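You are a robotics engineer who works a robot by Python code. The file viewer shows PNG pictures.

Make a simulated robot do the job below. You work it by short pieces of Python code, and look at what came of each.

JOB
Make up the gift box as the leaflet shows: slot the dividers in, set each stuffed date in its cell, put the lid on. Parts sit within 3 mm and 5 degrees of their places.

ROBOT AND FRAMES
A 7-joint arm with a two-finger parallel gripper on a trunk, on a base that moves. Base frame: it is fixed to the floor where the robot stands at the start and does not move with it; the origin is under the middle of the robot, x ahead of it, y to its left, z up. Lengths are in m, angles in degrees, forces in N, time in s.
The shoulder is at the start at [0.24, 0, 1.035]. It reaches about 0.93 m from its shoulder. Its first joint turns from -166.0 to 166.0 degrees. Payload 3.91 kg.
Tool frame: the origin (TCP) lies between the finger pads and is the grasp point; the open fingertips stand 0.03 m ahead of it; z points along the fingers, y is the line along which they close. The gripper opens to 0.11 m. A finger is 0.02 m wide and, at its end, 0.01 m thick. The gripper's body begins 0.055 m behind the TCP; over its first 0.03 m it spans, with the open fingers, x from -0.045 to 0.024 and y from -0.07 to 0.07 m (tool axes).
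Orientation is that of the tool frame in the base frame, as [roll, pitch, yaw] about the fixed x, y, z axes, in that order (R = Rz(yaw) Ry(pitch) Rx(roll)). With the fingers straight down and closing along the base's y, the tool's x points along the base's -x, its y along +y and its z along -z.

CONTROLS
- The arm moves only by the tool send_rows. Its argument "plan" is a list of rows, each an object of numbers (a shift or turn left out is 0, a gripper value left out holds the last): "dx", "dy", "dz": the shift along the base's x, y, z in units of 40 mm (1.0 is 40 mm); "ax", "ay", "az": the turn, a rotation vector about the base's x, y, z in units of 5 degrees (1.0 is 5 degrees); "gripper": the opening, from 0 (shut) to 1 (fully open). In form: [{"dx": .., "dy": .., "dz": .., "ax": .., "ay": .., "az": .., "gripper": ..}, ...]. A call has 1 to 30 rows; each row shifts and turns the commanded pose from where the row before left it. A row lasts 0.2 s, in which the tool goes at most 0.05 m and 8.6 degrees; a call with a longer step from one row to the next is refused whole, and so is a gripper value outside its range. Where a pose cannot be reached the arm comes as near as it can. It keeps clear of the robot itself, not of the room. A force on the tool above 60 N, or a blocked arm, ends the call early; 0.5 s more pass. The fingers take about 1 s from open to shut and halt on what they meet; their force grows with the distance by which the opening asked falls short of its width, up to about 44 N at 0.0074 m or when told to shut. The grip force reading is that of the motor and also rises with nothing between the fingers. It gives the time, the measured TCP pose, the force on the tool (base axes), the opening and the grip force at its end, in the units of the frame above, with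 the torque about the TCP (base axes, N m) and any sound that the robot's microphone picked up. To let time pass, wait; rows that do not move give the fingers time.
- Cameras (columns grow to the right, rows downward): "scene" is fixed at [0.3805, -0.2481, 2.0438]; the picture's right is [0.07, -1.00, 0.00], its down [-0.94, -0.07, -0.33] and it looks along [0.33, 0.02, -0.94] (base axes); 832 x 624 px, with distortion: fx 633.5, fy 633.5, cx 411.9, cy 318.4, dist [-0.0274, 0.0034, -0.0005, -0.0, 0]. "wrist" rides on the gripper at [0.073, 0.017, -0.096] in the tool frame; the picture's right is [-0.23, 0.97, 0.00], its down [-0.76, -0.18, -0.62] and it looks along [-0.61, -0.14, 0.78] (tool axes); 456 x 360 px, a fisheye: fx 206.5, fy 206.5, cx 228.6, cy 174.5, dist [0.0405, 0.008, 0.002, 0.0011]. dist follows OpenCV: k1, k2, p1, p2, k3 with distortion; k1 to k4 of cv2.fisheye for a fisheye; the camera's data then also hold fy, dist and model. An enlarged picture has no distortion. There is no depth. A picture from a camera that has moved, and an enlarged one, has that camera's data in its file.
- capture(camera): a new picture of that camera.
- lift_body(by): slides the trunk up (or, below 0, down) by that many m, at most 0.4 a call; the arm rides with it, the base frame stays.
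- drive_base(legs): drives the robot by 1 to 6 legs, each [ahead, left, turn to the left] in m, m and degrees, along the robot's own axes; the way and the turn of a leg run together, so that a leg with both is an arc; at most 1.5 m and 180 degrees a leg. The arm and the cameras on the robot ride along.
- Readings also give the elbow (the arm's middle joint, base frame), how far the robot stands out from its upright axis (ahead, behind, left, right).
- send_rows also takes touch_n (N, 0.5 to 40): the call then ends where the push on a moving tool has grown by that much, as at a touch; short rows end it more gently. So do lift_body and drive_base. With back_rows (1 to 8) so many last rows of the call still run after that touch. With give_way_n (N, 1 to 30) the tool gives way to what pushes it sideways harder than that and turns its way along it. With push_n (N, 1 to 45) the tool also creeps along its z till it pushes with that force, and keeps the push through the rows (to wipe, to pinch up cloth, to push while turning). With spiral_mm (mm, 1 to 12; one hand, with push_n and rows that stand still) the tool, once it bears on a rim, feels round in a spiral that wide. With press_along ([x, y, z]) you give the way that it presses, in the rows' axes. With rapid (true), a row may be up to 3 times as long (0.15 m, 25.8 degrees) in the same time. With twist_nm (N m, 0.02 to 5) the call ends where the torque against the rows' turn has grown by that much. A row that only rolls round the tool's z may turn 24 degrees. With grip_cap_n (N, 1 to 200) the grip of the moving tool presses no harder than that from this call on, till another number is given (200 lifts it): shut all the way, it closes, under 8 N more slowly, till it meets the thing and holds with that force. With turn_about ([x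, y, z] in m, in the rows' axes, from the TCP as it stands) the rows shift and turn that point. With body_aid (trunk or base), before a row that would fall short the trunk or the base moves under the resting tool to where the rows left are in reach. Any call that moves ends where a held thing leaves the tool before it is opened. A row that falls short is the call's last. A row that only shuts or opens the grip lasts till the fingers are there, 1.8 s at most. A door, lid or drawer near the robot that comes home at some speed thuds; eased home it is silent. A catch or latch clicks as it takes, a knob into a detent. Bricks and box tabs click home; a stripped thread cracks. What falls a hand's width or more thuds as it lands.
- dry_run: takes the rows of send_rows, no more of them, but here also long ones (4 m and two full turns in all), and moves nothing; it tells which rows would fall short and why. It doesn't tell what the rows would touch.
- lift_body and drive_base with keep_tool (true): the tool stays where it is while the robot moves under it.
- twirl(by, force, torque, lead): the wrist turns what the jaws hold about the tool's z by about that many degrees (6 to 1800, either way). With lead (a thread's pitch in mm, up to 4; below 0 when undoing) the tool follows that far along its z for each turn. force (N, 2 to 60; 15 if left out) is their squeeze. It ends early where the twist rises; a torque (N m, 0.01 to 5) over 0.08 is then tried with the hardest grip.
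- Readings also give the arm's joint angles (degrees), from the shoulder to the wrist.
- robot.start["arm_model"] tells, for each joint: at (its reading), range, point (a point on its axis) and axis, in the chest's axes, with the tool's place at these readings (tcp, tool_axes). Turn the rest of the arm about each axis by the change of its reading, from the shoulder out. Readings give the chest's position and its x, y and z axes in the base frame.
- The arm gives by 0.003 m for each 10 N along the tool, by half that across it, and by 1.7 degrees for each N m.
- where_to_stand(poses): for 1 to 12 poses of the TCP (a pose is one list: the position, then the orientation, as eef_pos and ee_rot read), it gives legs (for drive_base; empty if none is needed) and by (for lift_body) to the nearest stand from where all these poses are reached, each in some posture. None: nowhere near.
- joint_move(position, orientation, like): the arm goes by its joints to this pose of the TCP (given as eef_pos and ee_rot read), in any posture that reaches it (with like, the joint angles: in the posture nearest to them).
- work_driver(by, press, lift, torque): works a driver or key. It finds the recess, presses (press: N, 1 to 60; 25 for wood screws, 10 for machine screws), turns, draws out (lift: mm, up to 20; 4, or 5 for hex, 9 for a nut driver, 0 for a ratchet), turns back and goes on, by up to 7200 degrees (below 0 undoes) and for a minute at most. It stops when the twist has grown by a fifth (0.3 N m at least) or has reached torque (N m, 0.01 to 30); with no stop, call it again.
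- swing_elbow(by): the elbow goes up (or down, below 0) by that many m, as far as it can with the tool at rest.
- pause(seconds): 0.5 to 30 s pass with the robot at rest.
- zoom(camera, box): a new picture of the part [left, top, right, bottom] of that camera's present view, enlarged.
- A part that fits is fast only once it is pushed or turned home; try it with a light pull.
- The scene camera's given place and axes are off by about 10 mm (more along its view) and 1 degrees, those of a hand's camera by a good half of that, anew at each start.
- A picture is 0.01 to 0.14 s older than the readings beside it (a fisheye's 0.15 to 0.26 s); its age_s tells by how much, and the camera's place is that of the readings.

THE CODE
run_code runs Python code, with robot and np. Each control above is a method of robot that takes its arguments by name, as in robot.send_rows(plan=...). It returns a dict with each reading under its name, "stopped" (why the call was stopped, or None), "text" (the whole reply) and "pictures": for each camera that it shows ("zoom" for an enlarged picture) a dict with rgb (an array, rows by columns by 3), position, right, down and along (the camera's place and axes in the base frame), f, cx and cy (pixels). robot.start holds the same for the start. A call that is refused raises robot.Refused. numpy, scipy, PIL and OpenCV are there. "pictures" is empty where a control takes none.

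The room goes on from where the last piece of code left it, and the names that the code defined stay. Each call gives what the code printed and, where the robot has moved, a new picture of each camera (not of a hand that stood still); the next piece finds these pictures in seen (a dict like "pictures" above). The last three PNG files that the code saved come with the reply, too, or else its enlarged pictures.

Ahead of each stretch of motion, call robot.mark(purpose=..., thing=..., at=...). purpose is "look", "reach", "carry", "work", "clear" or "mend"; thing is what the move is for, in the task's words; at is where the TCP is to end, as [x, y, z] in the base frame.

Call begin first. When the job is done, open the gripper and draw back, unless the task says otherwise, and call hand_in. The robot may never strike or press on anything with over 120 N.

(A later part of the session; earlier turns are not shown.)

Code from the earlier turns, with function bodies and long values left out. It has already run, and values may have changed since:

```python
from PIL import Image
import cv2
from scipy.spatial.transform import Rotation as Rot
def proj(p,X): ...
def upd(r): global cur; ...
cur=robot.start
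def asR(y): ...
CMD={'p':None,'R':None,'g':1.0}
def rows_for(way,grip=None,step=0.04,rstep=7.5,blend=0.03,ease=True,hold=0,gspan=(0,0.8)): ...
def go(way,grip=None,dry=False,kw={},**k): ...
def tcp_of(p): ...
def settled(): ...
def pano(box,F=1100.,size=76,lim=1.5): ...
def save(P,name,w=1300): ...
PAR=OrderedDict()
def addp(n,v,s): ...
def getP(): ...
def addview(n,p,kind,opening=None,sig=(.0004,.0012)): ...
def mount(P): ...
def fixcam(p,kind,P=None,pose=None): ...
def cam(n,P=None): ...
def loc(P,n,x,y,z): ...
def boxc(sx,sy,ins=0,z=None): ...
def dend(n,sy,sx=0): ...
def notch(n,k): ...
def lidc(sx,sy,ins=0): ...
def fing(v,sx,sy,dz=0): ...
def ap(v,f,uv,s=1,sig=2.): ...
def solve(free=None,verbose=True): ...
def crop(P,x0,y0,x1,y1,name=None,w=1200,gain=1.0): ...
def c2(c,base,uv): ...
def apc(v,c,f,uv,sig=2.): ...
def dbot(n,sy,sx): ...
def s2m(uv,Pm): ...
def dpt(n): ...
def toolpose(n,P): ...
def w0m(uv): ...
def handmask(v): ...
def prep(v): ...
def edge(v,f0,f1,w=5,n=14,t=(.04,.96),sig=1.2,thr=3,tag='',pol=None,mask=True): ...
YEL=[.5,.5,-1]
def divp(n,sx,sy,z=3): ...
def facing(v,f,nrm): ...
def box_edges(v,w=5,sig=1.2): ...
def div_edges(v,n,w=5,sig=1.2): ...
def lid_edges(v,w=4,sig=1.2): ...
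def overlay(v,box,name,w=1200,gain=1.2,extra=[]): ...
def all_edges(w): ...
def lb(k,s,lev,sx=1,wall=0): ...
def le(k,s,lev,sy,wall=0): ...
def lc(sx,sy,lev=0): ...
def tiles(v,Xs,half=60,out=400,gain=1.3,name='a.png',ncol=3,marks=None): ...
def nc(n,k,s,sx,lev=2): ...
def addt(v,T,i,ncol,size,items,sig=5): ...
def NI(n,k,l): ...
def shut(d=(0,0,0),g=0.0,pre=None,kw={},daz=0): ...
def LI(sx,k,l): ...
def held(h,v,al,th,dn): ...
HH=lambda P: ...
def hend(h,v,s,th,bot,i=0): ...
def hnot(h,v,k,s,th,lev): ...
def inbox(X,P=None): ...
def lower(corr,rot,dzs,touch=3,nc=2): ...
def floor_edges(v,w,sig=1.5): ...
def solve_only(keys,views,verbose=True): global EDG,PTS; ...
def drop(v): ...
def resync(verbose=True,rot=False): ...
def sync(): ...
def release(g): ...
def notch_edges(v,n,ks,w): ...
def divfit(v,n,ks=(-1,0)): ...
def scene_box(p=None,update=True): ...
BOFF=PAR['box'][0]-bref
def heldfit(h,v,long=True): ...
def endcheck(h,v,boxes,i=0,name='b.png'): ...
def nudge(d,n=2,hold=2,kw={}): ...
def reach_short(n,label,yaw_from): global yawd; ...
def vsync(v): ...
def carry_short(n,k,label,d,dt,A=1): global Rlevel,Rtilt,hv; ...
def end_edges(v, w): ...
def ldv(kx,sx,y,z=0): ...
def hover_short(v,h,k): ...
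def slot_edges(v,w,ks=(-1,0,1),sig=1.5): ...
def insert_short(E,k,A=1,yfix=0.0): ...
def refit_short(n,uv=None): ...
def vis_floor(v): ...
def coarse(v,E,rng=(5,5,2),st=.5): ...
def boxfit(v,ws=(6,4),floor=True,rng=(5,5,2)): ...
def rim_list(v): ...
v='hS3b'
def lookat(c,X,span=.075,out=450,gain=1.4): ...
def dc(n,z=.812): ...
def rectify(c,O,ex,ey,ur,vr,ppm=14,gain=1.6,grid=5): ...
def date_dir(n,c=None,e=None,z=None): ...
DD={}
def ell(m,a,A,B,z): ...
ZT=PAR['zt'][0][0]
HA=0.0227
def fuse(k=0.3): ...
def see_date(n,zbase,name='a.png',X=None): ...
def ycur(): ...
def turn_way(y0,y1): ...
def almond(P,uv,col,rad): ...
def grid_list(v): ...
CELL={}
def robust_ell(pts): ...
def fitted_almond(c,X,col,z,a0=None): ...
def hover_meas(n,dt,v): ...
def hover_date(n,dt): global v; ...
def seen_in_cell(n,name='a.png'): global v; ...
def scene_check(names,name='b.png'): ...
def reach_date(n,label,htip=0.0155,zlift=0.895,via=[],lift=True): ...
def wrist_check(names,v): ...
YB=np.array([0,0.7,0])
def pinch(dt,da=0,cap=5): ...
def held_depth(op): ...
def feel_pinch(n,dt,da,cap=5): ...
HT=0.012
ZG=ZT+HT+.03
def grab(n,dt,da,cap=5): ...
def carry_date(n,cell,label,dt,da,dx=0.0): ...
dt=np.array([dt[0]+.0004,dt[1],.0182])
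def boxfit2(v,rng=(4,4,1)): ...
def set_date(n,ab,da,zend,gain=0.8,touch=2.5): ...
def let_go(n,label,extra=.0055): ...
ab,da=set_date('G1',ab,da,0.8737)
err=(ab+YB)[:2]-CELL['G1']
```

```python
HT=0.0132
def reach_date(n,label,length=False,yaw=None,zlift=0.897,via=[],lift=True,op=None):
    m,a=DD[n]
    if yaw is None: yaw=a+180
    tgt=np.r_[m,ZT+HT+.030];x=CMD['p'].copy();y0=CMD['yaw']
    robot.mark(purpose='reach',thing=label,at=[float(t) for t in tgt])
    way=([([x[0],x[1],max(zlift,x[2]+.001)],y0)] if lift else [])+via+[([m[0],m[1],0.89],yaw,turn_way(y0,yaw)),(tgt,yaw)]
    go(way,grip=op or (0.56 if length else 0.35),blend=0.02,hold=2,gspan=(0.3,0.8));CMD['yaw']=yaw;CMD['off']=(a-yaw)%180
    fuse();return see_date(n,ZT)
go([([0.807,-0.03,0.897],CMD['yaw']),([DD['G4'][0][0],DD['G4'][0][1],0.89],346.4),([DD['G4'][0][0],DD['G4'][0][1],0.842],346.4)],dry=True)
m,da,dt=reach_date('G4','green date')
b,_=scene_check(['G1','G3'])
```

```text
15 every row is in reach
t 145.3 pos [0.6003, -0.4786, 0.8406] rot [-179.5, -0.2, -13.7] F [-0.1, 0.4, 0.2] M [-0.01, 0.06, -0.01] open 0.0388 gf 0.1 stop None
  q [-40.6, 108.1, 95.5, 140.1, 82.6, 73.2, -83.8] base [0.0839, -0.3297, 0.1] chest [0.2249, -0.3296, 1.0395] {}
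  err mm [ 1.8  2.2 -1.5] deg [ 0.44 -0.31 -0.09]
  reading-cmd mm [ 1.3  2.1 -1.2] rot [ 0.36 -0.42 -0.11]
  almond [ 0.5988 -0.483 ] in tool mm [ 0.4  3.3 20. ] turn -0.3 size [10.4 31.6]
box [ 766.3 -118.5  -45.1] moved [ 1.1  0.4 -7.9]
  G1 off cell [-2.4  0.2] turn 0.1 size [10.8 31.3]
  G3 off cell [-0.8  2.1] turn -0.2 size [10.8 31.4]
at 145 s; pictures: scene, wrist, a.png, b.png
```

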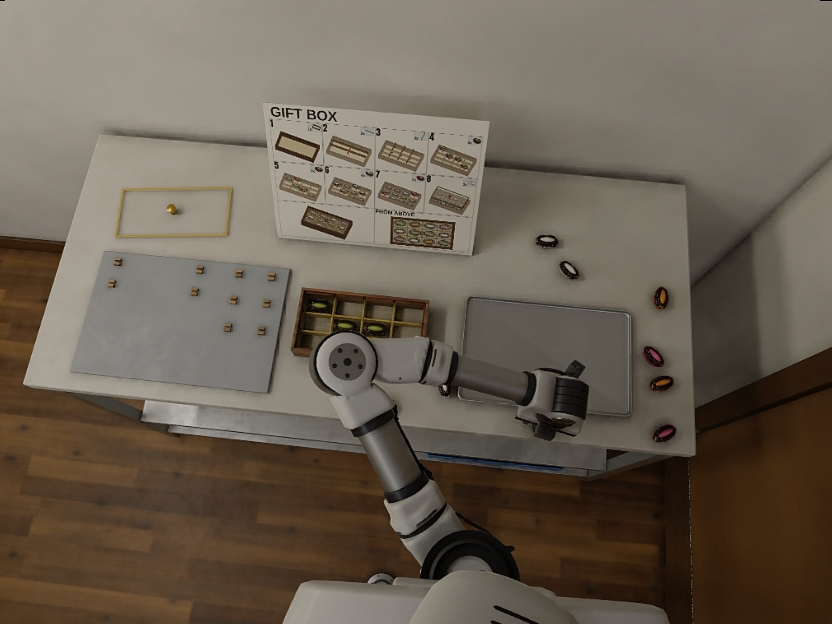

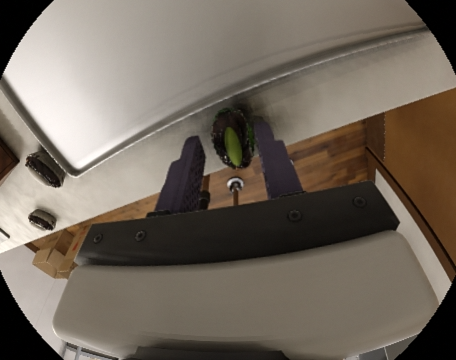

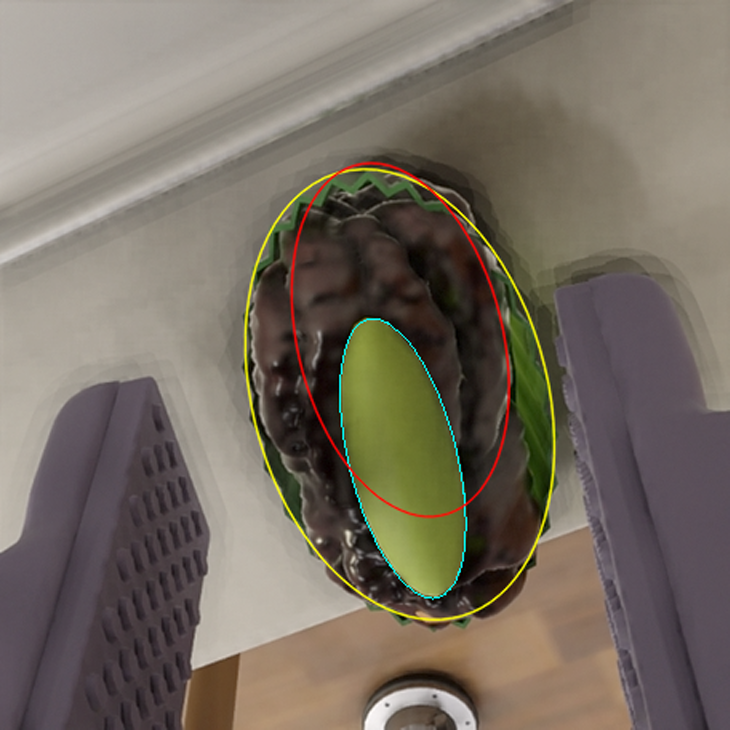

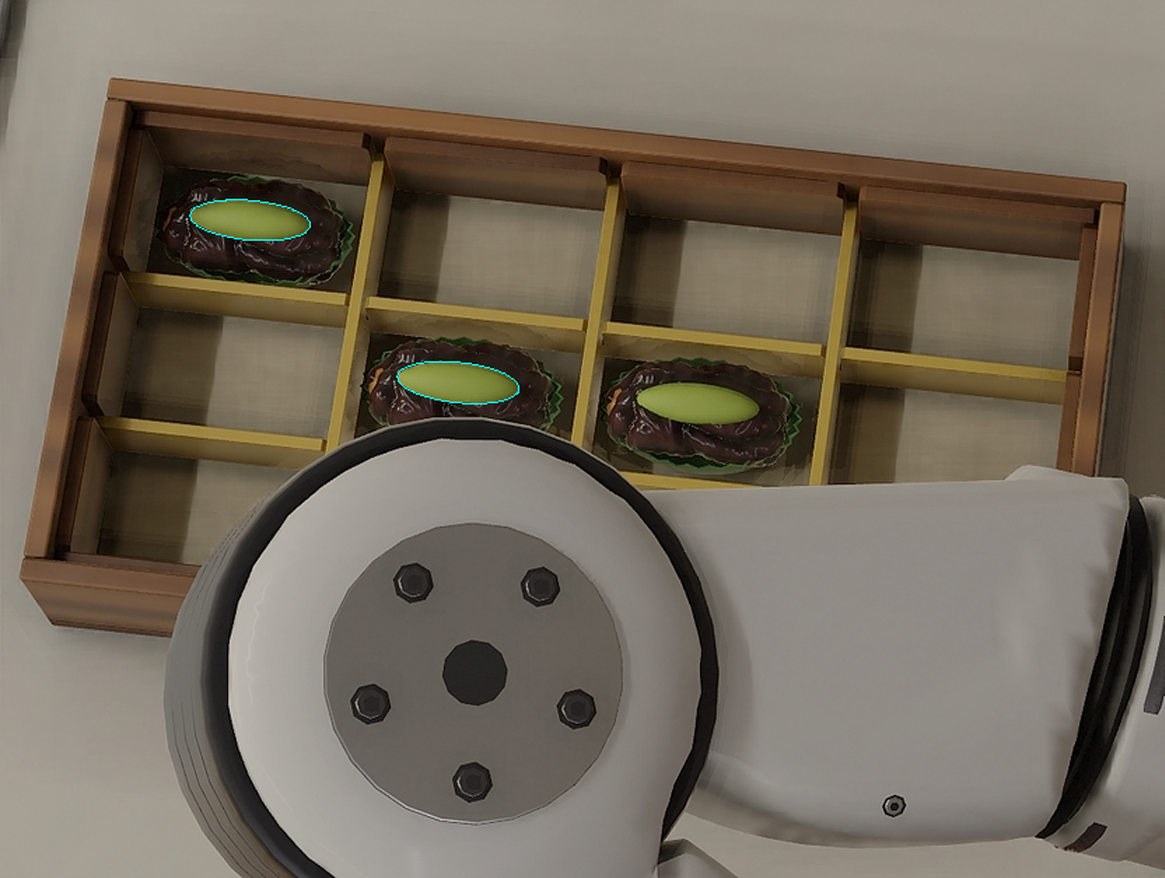

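```python
PAR['box'][0]=b
def see_date(n,zbase,name='a.png'):
    R=tcp_of(robot.capture(camera='wrist')['pictures']['wrist'])[1]
    p=robot.zoom(camera='wrist',box=[180,88,276,184])['pictures']['zoom'];c=fixcam(p,'w',pose=(CMD['p'],R.as_matrix()))
    z=zbase+HA;X=np.r_[CMD['p'][:2],z];a0=CMD['yaw']+CMD.get('off',0)
    m,a,sz,e,cs=fitted_almond(c,X,n[0],z,a0);sz0=sz.copy()
    dz=float(np.clip((sz[1]*1000/31.0-1)*120*.4,-1,1))/1000 if CMD.get('off',0)%180<1 or CMD.get('off',0)%180>179 else 0.
    z+=dz;m,a,sz=date_dir(None,c,e,z)
    yaw=R.as_euler('xyz',degrees=True)[2];da=(a-yaw-CMD.get('off',0)+90)%180-90
    dt=R.inv().apply(np.r_[m,z]-CMD['p'])
    im=c['rgb'].copy();cv2.ellipse(im,e,(0,255,255),1)
    cv2.polylines(im,[(proj(c,ell(m,a,25.5,14.5,z-.0077))*8).astype(np.int32)],True,(255,255,0),1,cv2.LINE_AA,3)
    Image.fromarray(cv2.resize((255*(im/255.)**(1/1.3)).astype(np.uint8),None,fx=1.3,fy=1.3,interpolation=cv2.INTER_CUBIC)).save(name)
    print('  almond',m,'in tool mm',(dt*1000).round(1),'turn',round(da,1),'size',(sz0*1000).round(1));return m,da,dt
def grab(n,dt,da,cap=5,width=(0.027,0.030)):
    d=CMD['R'].apply([dt[0] if abs(dt[0])>.0015 else 0,dt[1],0]);d[2]=0
    if np.linalg.norm(d)<.0006: d=d*0
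    if abs(da)<1.5: da=0
    if dt[2]<.019 or dt[2]>.021: d[2]=.02-dt[2]
    rows=([dict(dx=d[0]/.04,dy=d[1]/.04,dz=d[2]/.04,az=da/5)] if (np.any(d) or da) else [])+[dict(gripper=0.0),dict(dx=0.),dict(dx=0.)]
    r=upd(robot.send_rows(plan=rows,grip_cap_n=cap));CMD['p']=CMD['p']+d;CMD['yaw']+=da;CMD['R']=asR(CMD['yaw']);CMD['g']=0
    fuse(.2);m,da,dt=see_date(n,ZT)
    assert width[0]<r['opening']<width[1],'grip width'
    return da,dt
def carry_date(n,cell,label,dt,da,zh=0.879,base=270):
    P=getP();CELL[n]=cell;yaw=base+np.degrees(P['box'][2])-da;y0=CMD['yaw']
    hover=loc(P,'box',cell[0]/1000,(cell[1]-0.7)/1000,zh);o=asR(yaw).apply([dt[0],dt[1],0]);hover[:2]-=o[:2]
    robot.mark(purpose='carry',thing=label,at=[float(hover[0]),float(hover[1]),0.861 if (cell[0]==0 or base!=270) else 0.877])
    pre=[4.];x0=CMD['p'].copy();CMD['p']=x0+[0,0,sum(pre)/1000];x=CMD['p']
    rows,p,R=rows_for([([x[0],x[1],0.903],y0),([hover[0],hover[1],0.908],yaw,turn_way(y0,yaw)),(hover,yaw)],blend=0.02,hold=2)
    rows=[dict(dz=z/40) for z in pre]+rows
    while rows:
        r=robot.send_rows(plan=rows[:30]);rows=rows[30:]
        if r['stopped']: break
    upd(r)
    if r['stopped']:
        xx,R=tcp_of(robot.capture(camera='wrist')['pictures']['wrist']);CMD['p']=(xx+np.array(r['eef_pos']))/2;CMD['R']=R;raise RuntimeError(r['stopped'])
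    CMD['p']=p;CMD['R']=R;CMD['yaw']=yaw
    return hover_date(n,dt)
def hover_meas(n,dt,v):
    P=getP();x,R=toolpose(v,P);c=cam(v);X=x+R@[dt[0],dt[1],dt[2]]
    m,a,sz,e,cs=fitted_almond(c,X,n[0],X[2],88.);A=np.r_[m,X[2]];da=(a-np.degrees(P['box'][2]))%180-90
    ab=inbox(A)*1000;print('  almond in box',ab,'off cell',ab[:2]-CELL[n],'turn',round(da,1),'in tool',(R.T@(A-x)*1000).round(1),'size',(sz*1000).round(1))
    cr=overlay(v,(0,100,1900,1800),'a.png',900);im=np.array(Image.open('a.png'))
    for A_,B_,h,col in[(25.5,14.5,15,(255,255,0)),(15.3,4.9,22.7,(0,0,255))]: cv2.polylines(im,[(proj(cr,ell(m,a,A_,B_,X[2]+(h-22.7)/1000))*8).astype(np.int32)],True,col,1,cv2.LINE_AA,3)
    Image.fromarray(im).save('a.png');return ab,da
m,da,dt=see_date('G4',ZT)
da,dt=grab('G4',dt,da)
ab,da=carry_date('G4',(-39,-91.35),'green date',dt,da)
```

```text
almond [ 0.5993 -0.4833] in tool mm [ 1.   3.4 19.1] turn -0.3 size [10.4 31.6]
t 147.6 pos [0.5993, -0.482, 0.8405] rot [-179.5, -0.3, -13.7] F [0.3, 0.5, 0.6] M [-0.01, 0.01, -0.04] open 0.0285 gf 3.9 stop None
  q [-39.8, 108.0, 95.6, 139.9, 82.7, 73.2, -84.3] base [0.0839, -0.3297, 0.1] chest [0.2249, -0.3295, 1.0395] {}
  reading-cmd mm [ 1.3  1.3 -1.2] rot [ 0.41 -0.48 -0.21]
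  almond [ 0.5993 -0.4828] in tool mm [ 0.5  0.  18.8] turn -0.2 size [10.4 31.5]
t 151.1 pos [0.7246, -0.209, 0.879] rot [-179.9, -0.2, -92.5] F [0.1, -0.3, -0.5] M [0.0, -0.02, 0.0] open 0.0285 gf 3.8 stop None
  q [-77.2, 92.7, 85.0, 120.3, 85.1, 92.7, 49.2] base [0.0839, -0.3297, 0.1] chest [0.2255, -0.3279, 1.0425] {}
  reading-cmd mm [ 1.8 -0.1  0. ] rot [-0.34 -0.11 -0.26]
v_d18 [-0.8  0.6  0.3  1.6 -1.   3.5] +- [0.1 0.2 0.3 2.7 2.7 1.8]
[('rim', 7, -0.4, 0.6), ('rim', 3, -0.1, 0.3), ('rim', 23, 0.3, 0.7), ('floor', 5, 1.5, 0.6), ('grid', 4, 1.9, 0.2)] []
  tool in box [-37.4865 -90.6205 879.3154] [-179.82   -0.25  -92.38]
  vision tcp [ 0.7249 -0.2075  0.8793] vs cmd [0.7 0.9 0.3]
  almond in box [-37.4974 -91.1853 860.4782] off cell [1.5026 0.1647] turn -0.1 in tool [ 0.5  0.1 18.8] size [10.3 31.4]
at 151 s; pictures: scene, wrist, a.png
```

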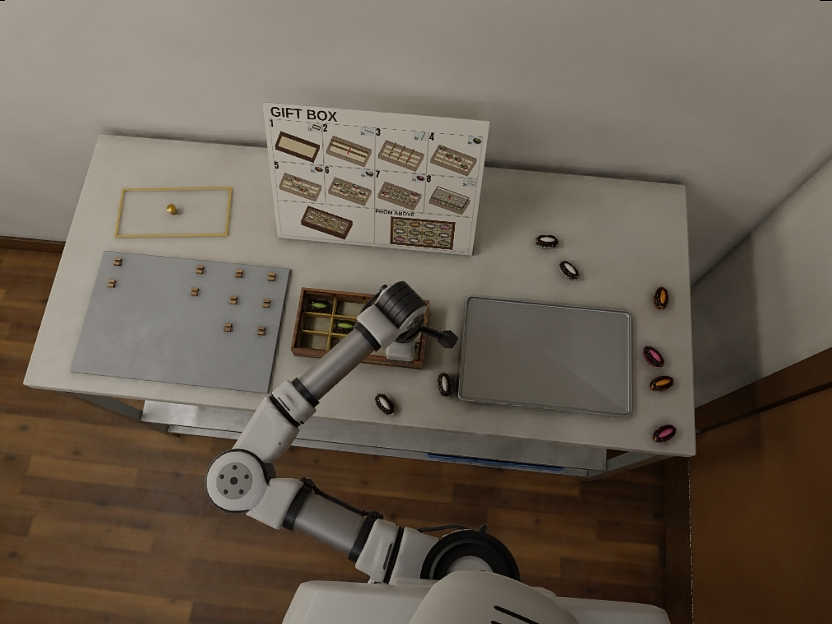

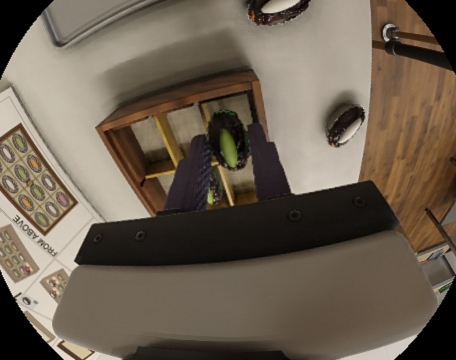

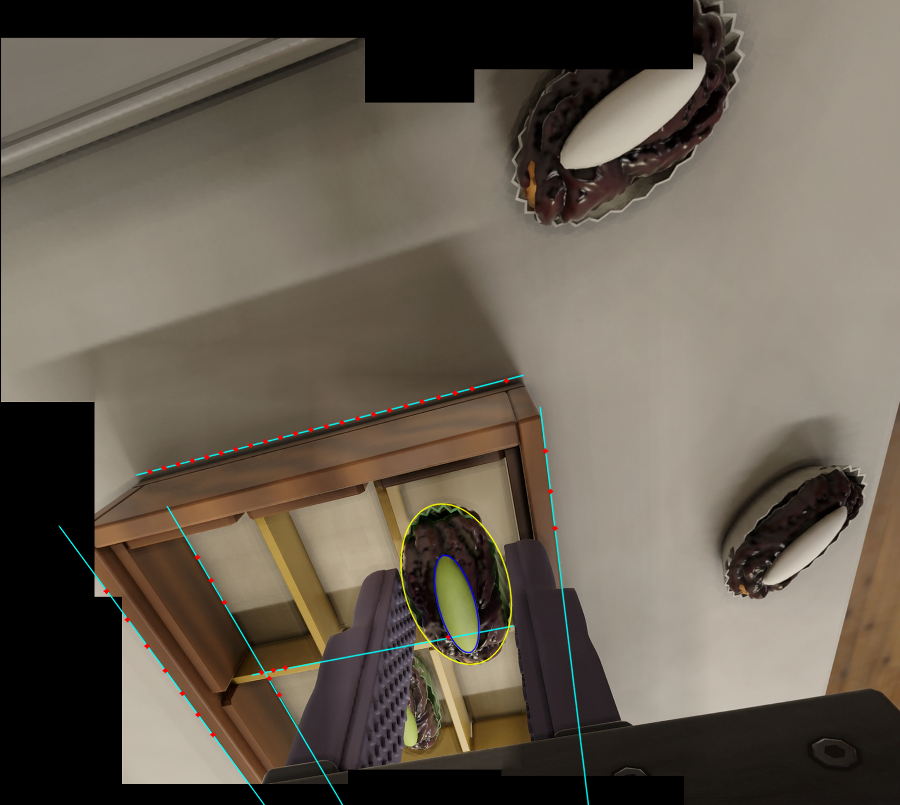

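```python
def vis_floor(v):
    P=getP();cb=inbox(cam(v)['position']);o=[]
    for sx in(1,-1):
        g=P['lin'][0]-cb[0]*sx
        if g>0.004: o.append((lc(sx,1),lc(sx,-1)))
        elif -0.06<g<-0.004: o.append((lc(sx,1,2),lc(sx,-1,2)))
    for sy in(1,-1):
        g=P['lin'][1]-cb[1]*sy
        if g>0.004: o.append((lc(1,sy),lc(-1,sy)))
        elif -0.06<g<-0.004: o.append((lc(1,sy,2),lc(-1,sy,2)))
    return o
def depth_fix(n,dt,v,w=0.75):
    P=getP();x,R=toolpose(v,P);X=x+R@dt;m,a,sz,e,cs=fitted_almond(cam(v),X,n[0],X[2],88.)
    d=dt.copy();d[2]-=float(np.clip((sz[1]*1000/31.0-1)*120*w,-1.3,1.3))/1000;return d
boxfit2(v);vsync(v);dt=depth_fix('G4',dt,v);ab,da=hover_meas('G4',dt,v)
def finish_date(n,label,ab,da,zend):
    ab,da=set_date(n,ab,da,zend)
    err=(ab+YB)[:2]-CELL[n];print('err',err,'Fz',cur['force'][2])
    if np.abs(err).max()<1.4 and abs(da)<2.5 and cur['force'][2]<1.4 and not cur['stopped']:
        let_go(n,label);seen_in_cell(n);return True
    print('NOT RELEASED');return False
ok=finish_date('G4','green date',ab,da,0.8767)
```

```text
v_d18 [-0.8  1.   0.4 -2.5 -0.2  2.3] +- [0.1 0.2 0.3 2.3 2.7 1.8]
[('rim', 7, -0.5, 0.9), ('rim', 3, -0.1, 0.2), ('rim', 22, 0.9, 0.8), ('floor', 5, 1.5, 0.7), ('floor', 23, -2.7, 0.7), ('grid', 5, 1.5, 0.1)] []
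  tool in box [-37.4326 -90.168  879.3899] [-179.86   -0.48  -92.46]
  vision tcp [ 0.725  -0.2071  0.8794] vs cmd [0.1 0.4 0.1]
  almond in box [-37.5446 -91.1978 861.2271] off cell [1.4554 0.1522] turn -0.0 in tool [ 0.9  0.2 18.2] size [10.2 31.1]
t 152.3 pos [0.7223, -0.2095, 0.8755] rot [-179.9, -0.2, -92.4] F [-0.7, -0.6, 0.1] M [0.03, 0.01, -0.01] open 0.0285 gf 4.1 stop None
  q [-77.3, 92.6, 85.3, 120.8, 85.3, 92.5, 48.9] base [0.0839, -0.3297, 0.1] chest [0.2255, -0.3278, 1.0425] {}
  reading-cmd mm [-1.4 -2.  -0.7] rot [-0.21 -0.09 -0.06]
v_d19 [ 0.1  1.5  1.  -3.2 -1.   3. ] +- [0.5 0.2 0.5 2.4 2.8 1.9]
[('rim', 4, -0.4, 0.5), ('rim', 24, 0.6, 0.6), ('floor', 5, 1.9, 0.6), ('floor', 20, -2.3, 0.9), ('grid', 5, 0.6, 0.9)] []
  tool in box [-39.8002 -91.6384 877.4437] [-179.84   -0.39  -92.21]
  vision tcp [ 0.7225 -0.2085  0.8774] vs cmd [-0.6  0.2  1.1]
  almond in box [-39.8865 -92.6219 859.2798] off cell [-0.8865 -1.2719] turn 0.2 in tool [ 0.9  0.1 18.2] size [10.2 31.1]
err [-0.8865 -0.5719] Fz 0.1
t 153.3 pos [0.7224, -0.2095, 0.8755] rot [-179.9, -0.2, -92.4] F [-0.1, 0.5, 0.3] M [-0.01, 0.02, 0.02] open 0.0335 gf 0.0 stop None
  q [-77.3, 92.6, 85.3, 120.7, 85.3, 92.5, 48.9] base [0.0839, -0.3297, 0.1] chest [0.2254, -0.3278, 1.0425] {}
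v_d20 [-0.1  1.4  1.3 -3.4 -0.5  2.5] +- [0.5 0.2 0.4 2.4 2.9 1.9]
[('rim', 4, -0.4, 0.5), ('rim', 24, 0.7, 0.7), ('floor', 4, 2.0, 0.4), ('floor', 22, -2.2, 0.9), ('grid', 10, 0.9, 1.3)] []
  tool in box [-40.0112 -91.7242 877.7548] [-179.87   -0.41  -92.25]
  vision tcp [ 0.7223 -0.2085  0.8778] vs cmd [-0.2 -0.1  0.3]
  almond in box [-40.2825 -92.1918 830.3437] off cell [-1.2825 -0.8418] turn 0.3 in tool [ 0.1  0.4 47.4] size [10.3 31.1]
at 153 s; pictures: scene, wrist, a.png
```

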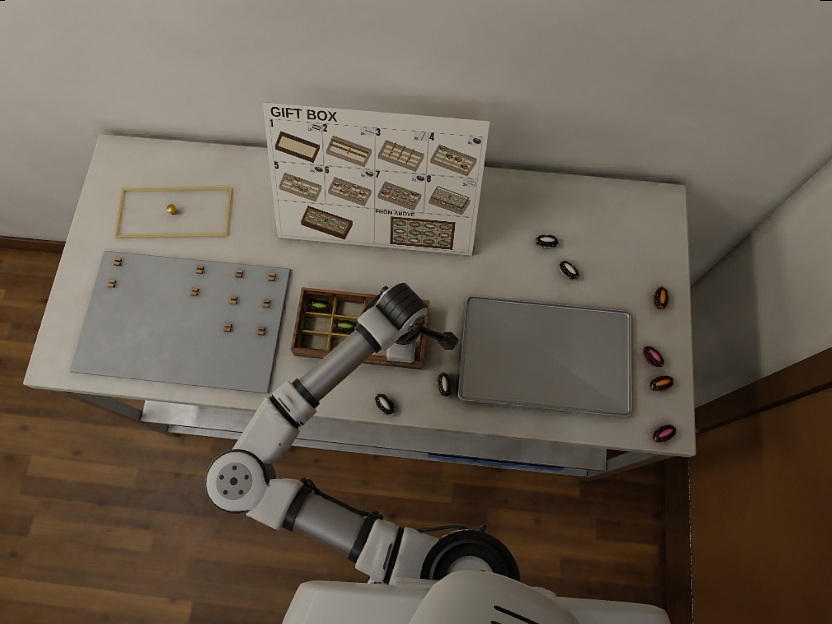

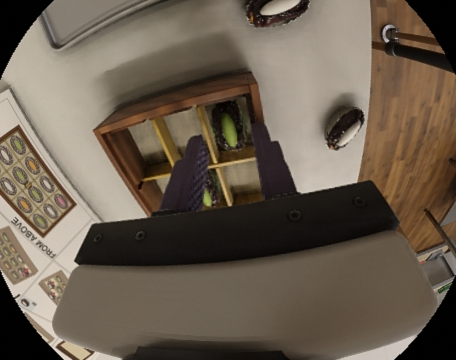

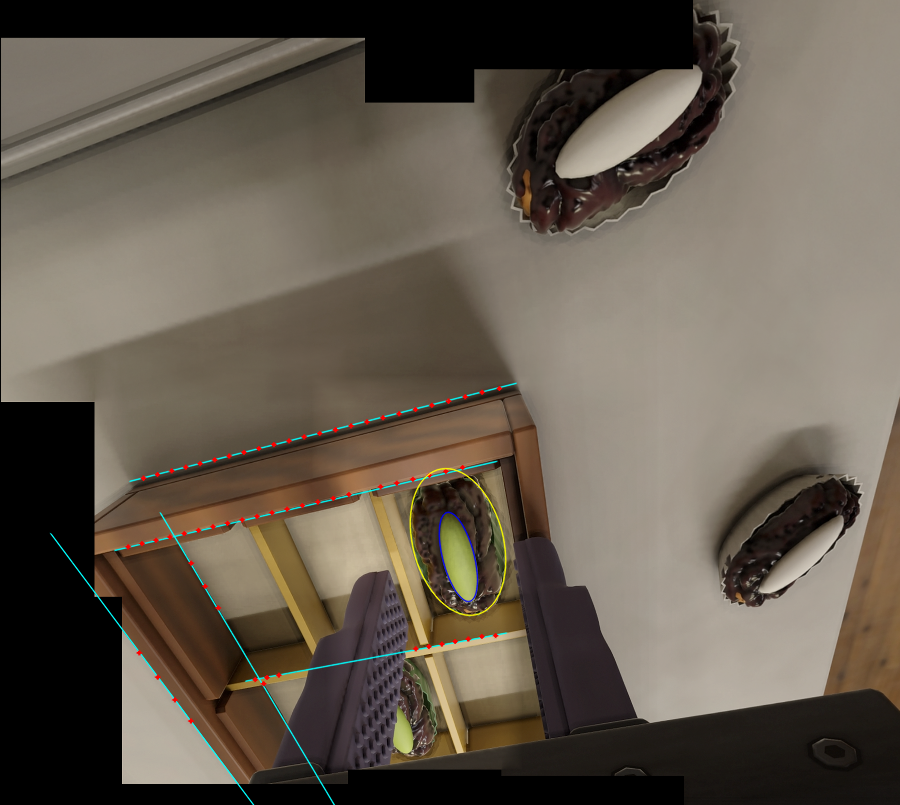

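```python
m_,a_=DD['O2'];x=CMD['p'];sv=dict(CMD)
go([([x[0],x[1],0.897],CMD['yaw']),([m_[0],m_[1],0.89],a_+90),([m_[0],m_[1],0.842],a_+90)],dry=True)
m,da,dt=reach_date('O2','orange date',length=True,yaw=a_+90)
b,_=scene_check(['G1','G2','G3','G4'])
```

```text
16 every row is in reach
t 157.0 pos [0.6929, -0.7219, 0.8399] rot [-179.7, -0.2, -159.8] F [-0.4, 0.5, 0.0] M [0.02, 0.01, -0.02] open 0.0613 gf 0.0 stop None
  q [-0.8, 93.4, 91.3, 95.2, 86.7, 88.1, 65.4] base [0.0839, -0.3297, 0.1] chest [0.225, -0.3284, 1.0338] {}
  err mm [-0.3 -0.3 -2.2] deg [-0.35  0.08 -0.34]
  reading-cmd mm [-0.6  0.1 -1.4] rot [-0.17  0.   -0.23]
  almond [ 0.6927 -0.7199] in tool mm [-0.4  1.7 19.8] turn 0.5 size [11.2 30.3]
box [ 766.3 -118.5  -44.2] moved [-0.   0.2  0. ]
  G1 off cell [-2.4  0.1] turn 0.1 size [10.8 31.2]
  G2 off cell [0.3 2. ] turn -0.1 size [10.8 31.3]
  G3 off cell [-0.7  2. ] turn -0.2 size [10.8 31.3]
  G4 off cell [-1.1 -1.4] turn 0.3 size [10.6 31.1]
at 157 s; pictures: scene, wrist, a.png, b.png
```

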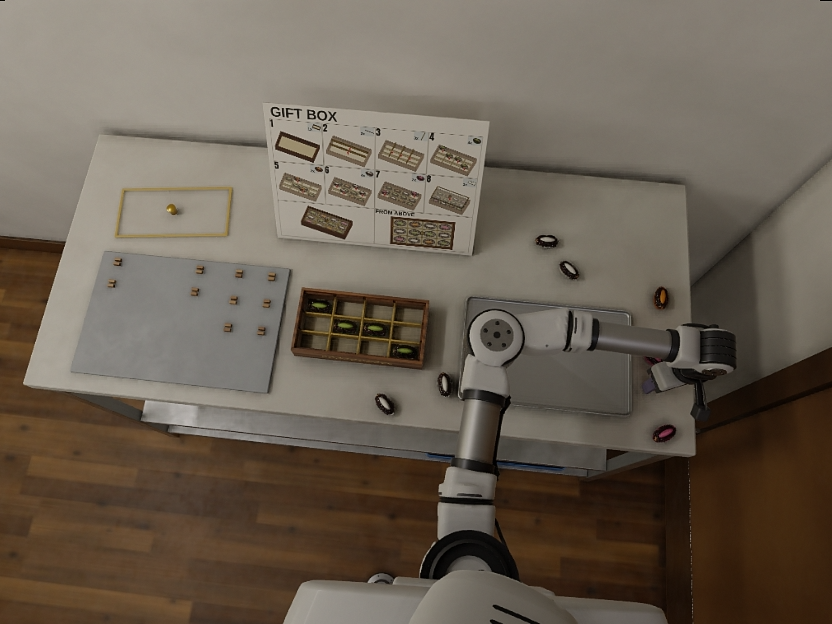

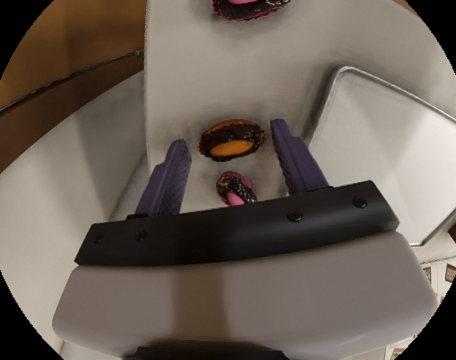

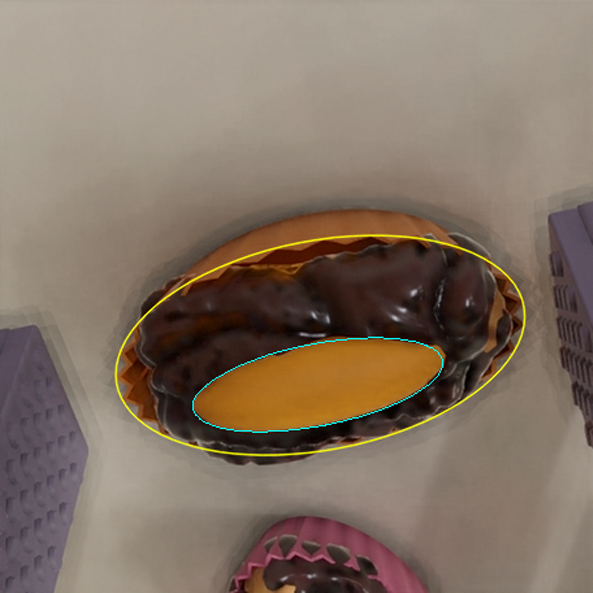

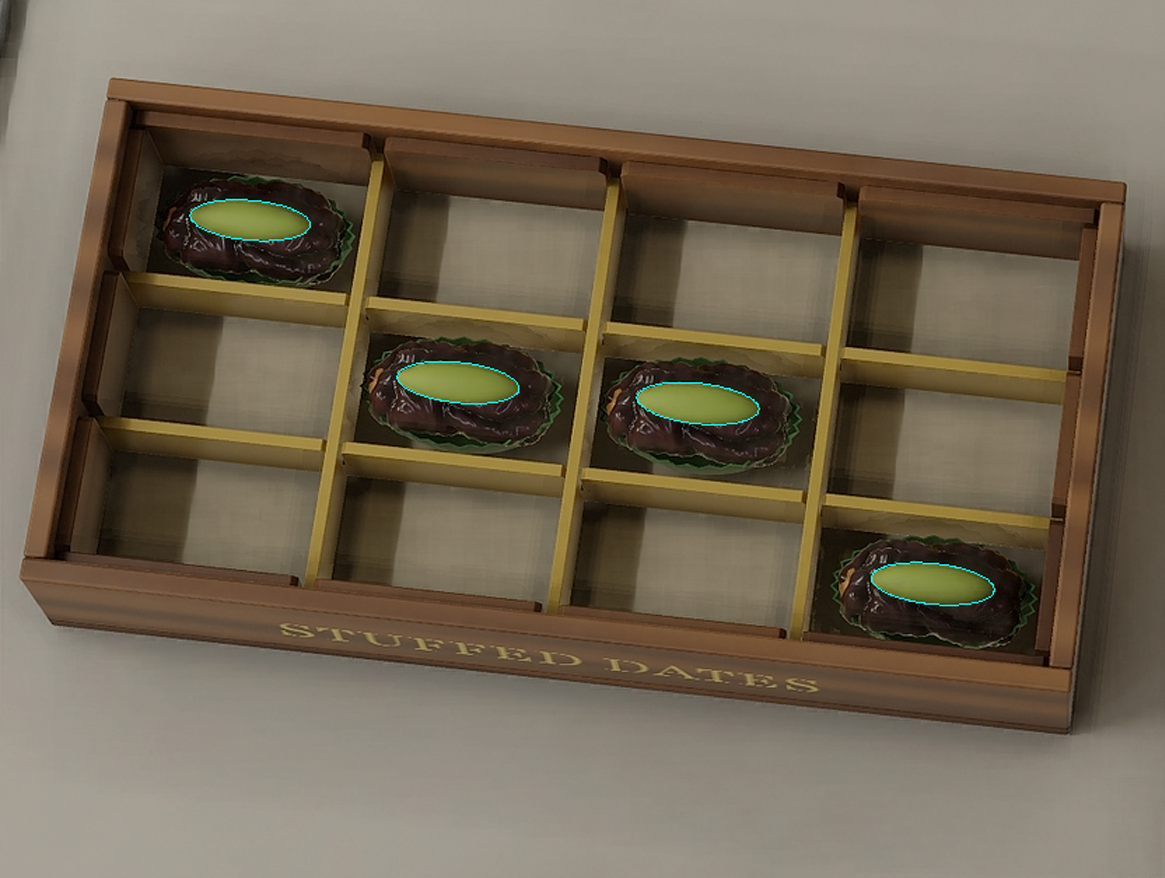

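```python
PAR['box'][0]=b
S=robot.zoom(camera='scene',box=[325,305,405,365])['pictures']['zoom'];c=fixcam(S,'s')
P=getP();ex=Rot.from_euler('z',P['box'][2]).apply([1,0,0]);ey=Rot.from_euler('z',P['box'][2]).apply([0,1,0])
i1=rectify(c,loc(P,'box',0,0,P['lin'][3]+.015),-ey,-ex,(-68,68),(-22,22),10,1.6,grid=5)
i2=rectify(c,loc(P,'box',0,0,P['lin'][3]+.0195),-ey,-ex,(-68,68),(-22,22),10,1.6,grid=5)
Image.fromarray(np.vstack([i1,i2])).save('a.png')
```

```text
at 157 s; pictures: a.png
```

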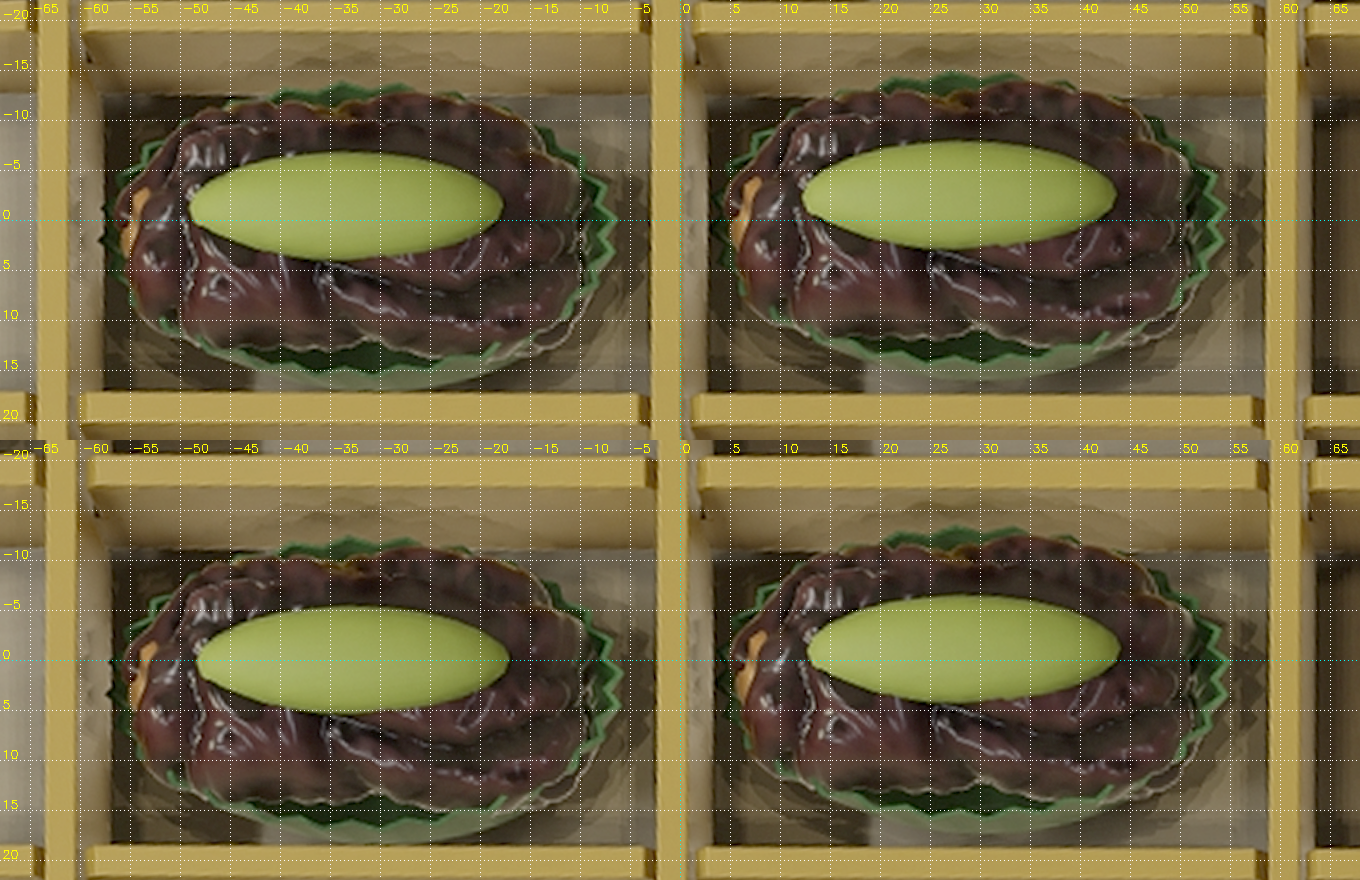

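```python
BOFF=BOFF+np.array([-.0005,.0007,0]);PAR['box'][0]=PAR['box'][0]+[-.0002,.0003,0]
da,dt=grab('O2',dt,da,width=(0.046,0.053))
```

```text
t 160.3 pos [0.6927, -0.7222, 0.8407] rot [-179.7, -0.2, -159.8] F [0.4, 0.3, -0.2] M [0.01, -0.03, -0.04] open 0.0504 gf 5.2 stop None
  q [-1.1, 93.4, 91.3, 95.5, 86.7, 88.0, 65.4] base [0.0839, -0.3297, 0.1] chest [0.2249, -0.3284, 1.0338] {}
  reading-cmd mm [ 0.3 -2.1 -0.3] rot [-0.31 -0.04 -0.24]
  almond [ 0.6931 -0.7204] in tool mm [-0.7  0.  19.8] turn 0.5 size [11.4 30.6]
at 160 s; pictures: scene, wrist, a.png
```

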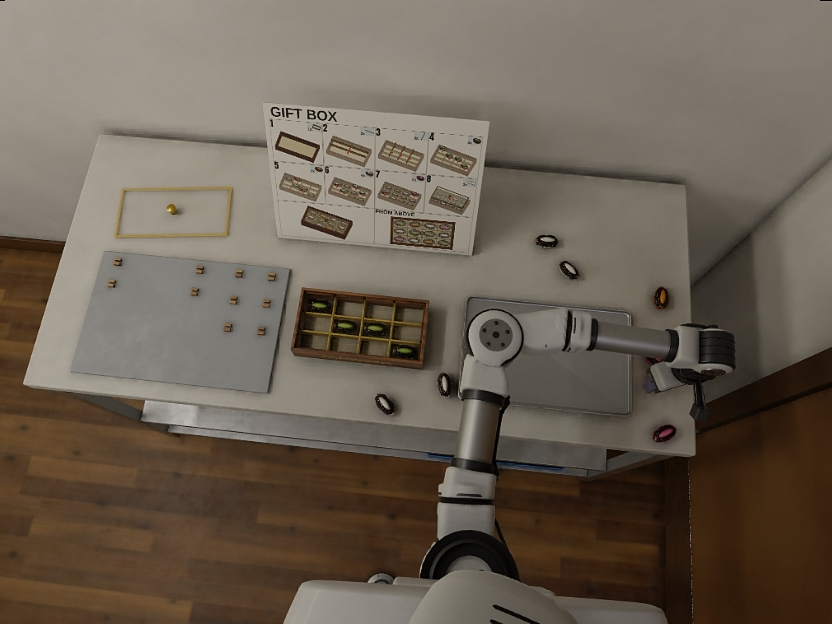

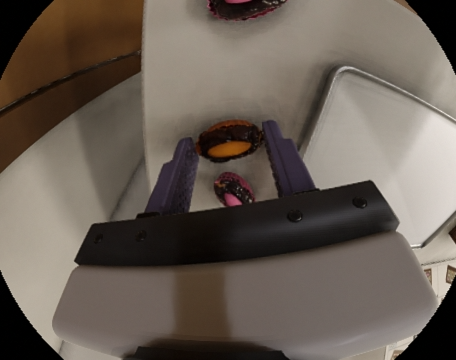

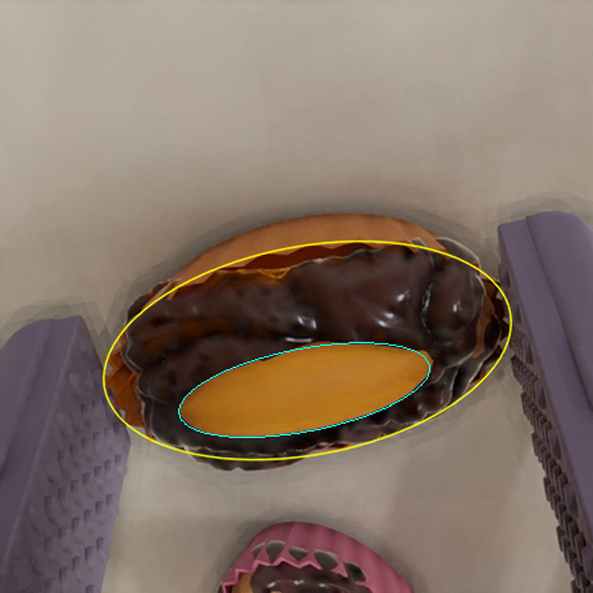

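```python
def carry_date(n,cell,label,dt,da,zh=0.879,base=270):
    global YB
    YB=np.array([0,0.9,0]) if base==270 else np.array([0.7,0,0])
    P=getP();CELL[n]=cell;yaw=base+np.degrees(P['box'][2])-da;y0=CMD['yaw']
    hover=loc(P,'box',(cell[0]-YB[0])/1000,(cell[1]-YB[1])/1000,zh);o=asR(yaw).apply([dt[0],dt[1],0]);hover[:2]-=o[:2]
    robot.mark(purpose='carry',thing=label,at=[float(hover[0]),float(hover[1]),0.861 if (cell[0]==0 or base!=270) else 0.877])
    pre=[4.];x0=CMD['p'].copy();CMD['p']=x0+[0,0,sum(pre)/1000];x=CMD['p']
    rows,p,R=rows_for([([x[0],x[1],0.903],y0),([hover[0],hover[1],0.908],yaw,turn_way(y0,yaw)),(hover,yaw)],blend=0.02,hold=2)
    rows=[dict(dz=z/40) for z in pre]+rows
    t=robot.dry_run(plan=rows[:30])['text']
    if 'every row' not in t: CMD['p']=x0;raise RuntimeError(t)
    while rows:
        r=robot.send_rows(plan=rows[:30]);rows=rows[30:]
        if r['stopped']: break
    upd(r)
    if r['stopped']:
        xx,R=tcp_of(robot.capture(camera='wrist')['pictures']['wrist']);CMD['p']=(xx+np.array(r['eef_pos']))/2;CMD['R']=R;raise RuntimeError(r['stopped'])
    CMD['p']=p;CMD['R']=R;CMD['yaw']=yaw
    return hover_date(n,dt)
ab,da=carry_date('O2',(-39,-30.45),'orange date',dt,da,zh=0.881,base=180)
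```

```text
t 164.6 pos [0.7247, -0.1458, 0.8802] rot [-179.9, -0.1, 176.8] F [-0.5, 0.2, -0.3] M [0.01, -0.01, 0.0] open 0.0504 gf 5.2 stop None
  q [-82.2, 90.3, 82.1, 115.6, 86.3, 97.1, 149.6] base [0.0839, -0.3297, 0.1] chest [0.2255, -0.3291, 1.0339] {}
  reading-cmd mm [ 0.2  1.4 -0.5] rot [ 0.03  0.06 -0.26]
v_d22 [-0.1 -1.4  0.4  3.7  2.9  2.4] +- [0.2 0.3 0.1 1.9 2.3 1.2]
[('rim', 24, 0.4, 0.3), ('rim', 12, 0.1, 0.4), ('floor', 18, 1.6, 1.2), ('floor', 12, -1.7, 0.9), ('grid', 8, 1.7, 0.1), ('grid', 14, -2.7, 0.2)] []
  tool in box [-40.3816 -30.3218 881.2042] [179.77  -0.24 176.89]
  vision tcp [ 0.7245 -0.1469  0.8812] vs cmd [-0.1 -0.5  0.4]
  almond in box [-39.7787 -30.0052 861.4483] off cell [-0.7787  0.4448] turn 0.3 in tool [-0.7  0.2 19.8] size [11.5 30.9]
at 165 s; pictures: scene, wrist, a.png
```

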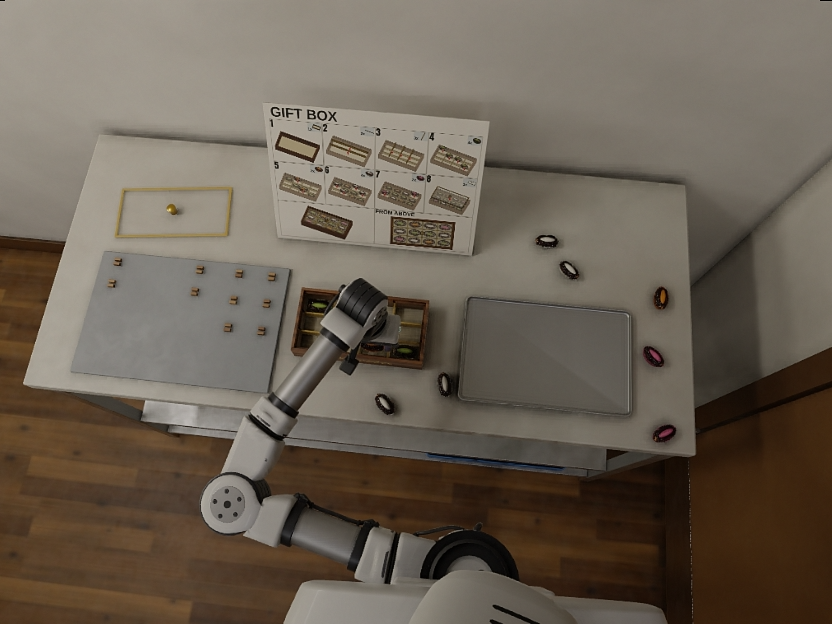

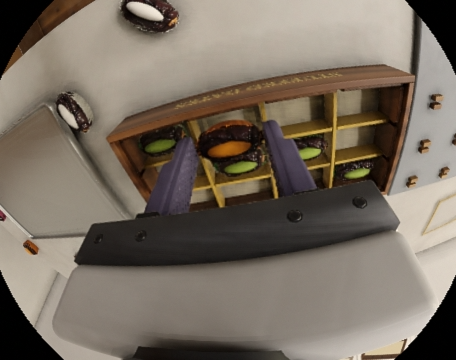

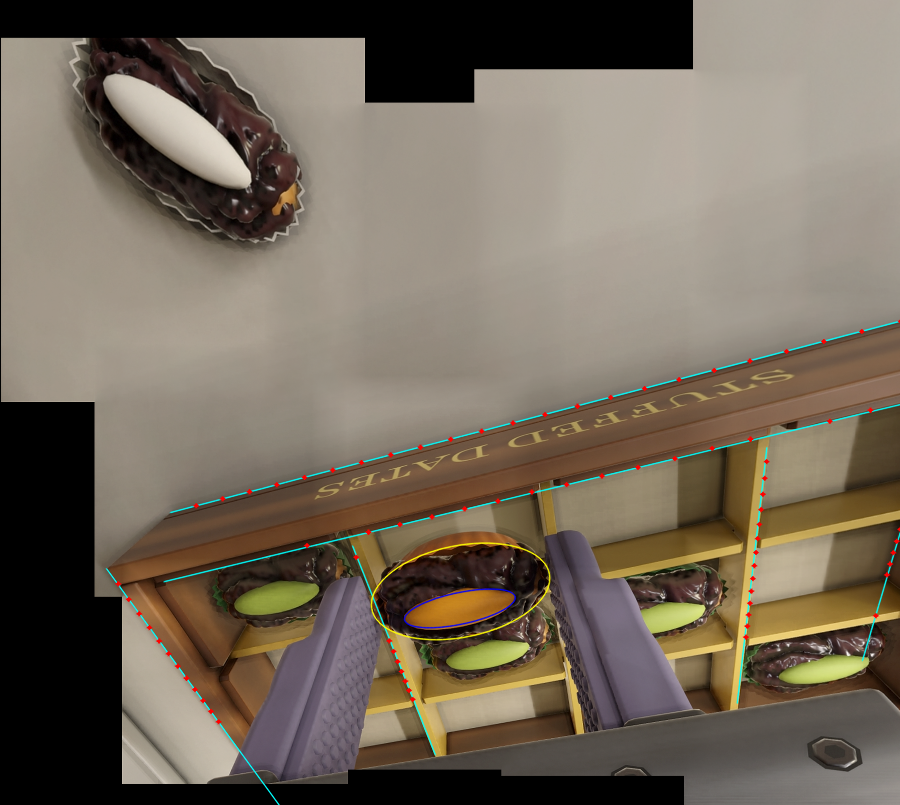

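```python
ok=finish_date('O2','orange date',ab,da,0.8617)
```

```text
t 166.4 pos [0.7265, -0.1459, 0.8604] rot [-179.9, -0.1, 176.8] F [-0.1, -0.1, -0.9] M [-0.02, -0.02, 0.0] open 0.0504 gf 5.3 stop None
  q [-82.2, 89.0, 84.3, 115.9, 88.3, 95.7, 149.5] base [0.0839, -0.3297, 0.1] chest [0.2256, -0.3291, 1.0339] {}
  reading-cmd mm [ 1.8  0.6 -0.7] rot [ 0.05  0.12 -0.13]
v_d23 [-1.4  0.5  1.5  4.3 -0.5  1.4] +- [0.1 0.3 0.1 2.5 2.4 1.2]
[('rim', 24, 0.1, 0.3), ('rim', 6, -0.3, 0.1), ('floor', 20, 0.3, 1.4), ('grid', 3, -3.3, 0.1), ('grid', 11, 1.0, 0.2)] []
  tool in box [-40.2047 -29.6137 862.9927] [179.71  -0.1  176.96]
  vision tcp [ 0.7247 -0.1462  0.863 ] vs cmd [-0.6  0.4  1.6]
  almond in box [-39.4855 -29.4368 843.2386] off cell [-0.4855  1.0132] turn -0.3 in tool [-0.8  0.1 19.8] size [11.3 30.6]
err [0.2145 1.0132] Fz -0.9
t 167.7 pos [0.7265, -0.1459, 0.8604] rot [-179.9, -0.1, 176.8] F [0.0, 0.0, -0.1] M [0.03, -0.02, -0.03] open 0.0554 gf 0.0 stop None
  q [-82.2, 89.0, 84.3, 115.9, 88.3, 95.7, 149.5] base [0.0839, -0.3297, 0.1] chest [0.2255, -0.3291, 1.0339] {}
v_d24 [-1.4  0.5  1.5  4.6 -0.2  1.5] +- [0.1 0.3 0.1 2.5 2.4 1.2]
[('rim', 24, 0.1, 0.2), ('rim', 6, -0.4, 0.1), ('floor', 18, 0.5, 1.2), ('grid', 4, -3.3, 0.1), ('grid', 11, 1.0, 0.2)] []
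  tool in box [-40.1994 -29.5843 862.9972] [179.7   -0.12 176.97]
  vision tcp [ 0.7247 -0.1462  0.863 ] vs cmd [0. 0. 0.]
  almond in box [-38.7987 -29.3247 830.3437] off cell [0.2013 1.1253] turn 0.1 in tool [-1.5  0.1 32.7] size [11.4 31.1]
at 168 s; pictures: scene, wrist, a.png
```

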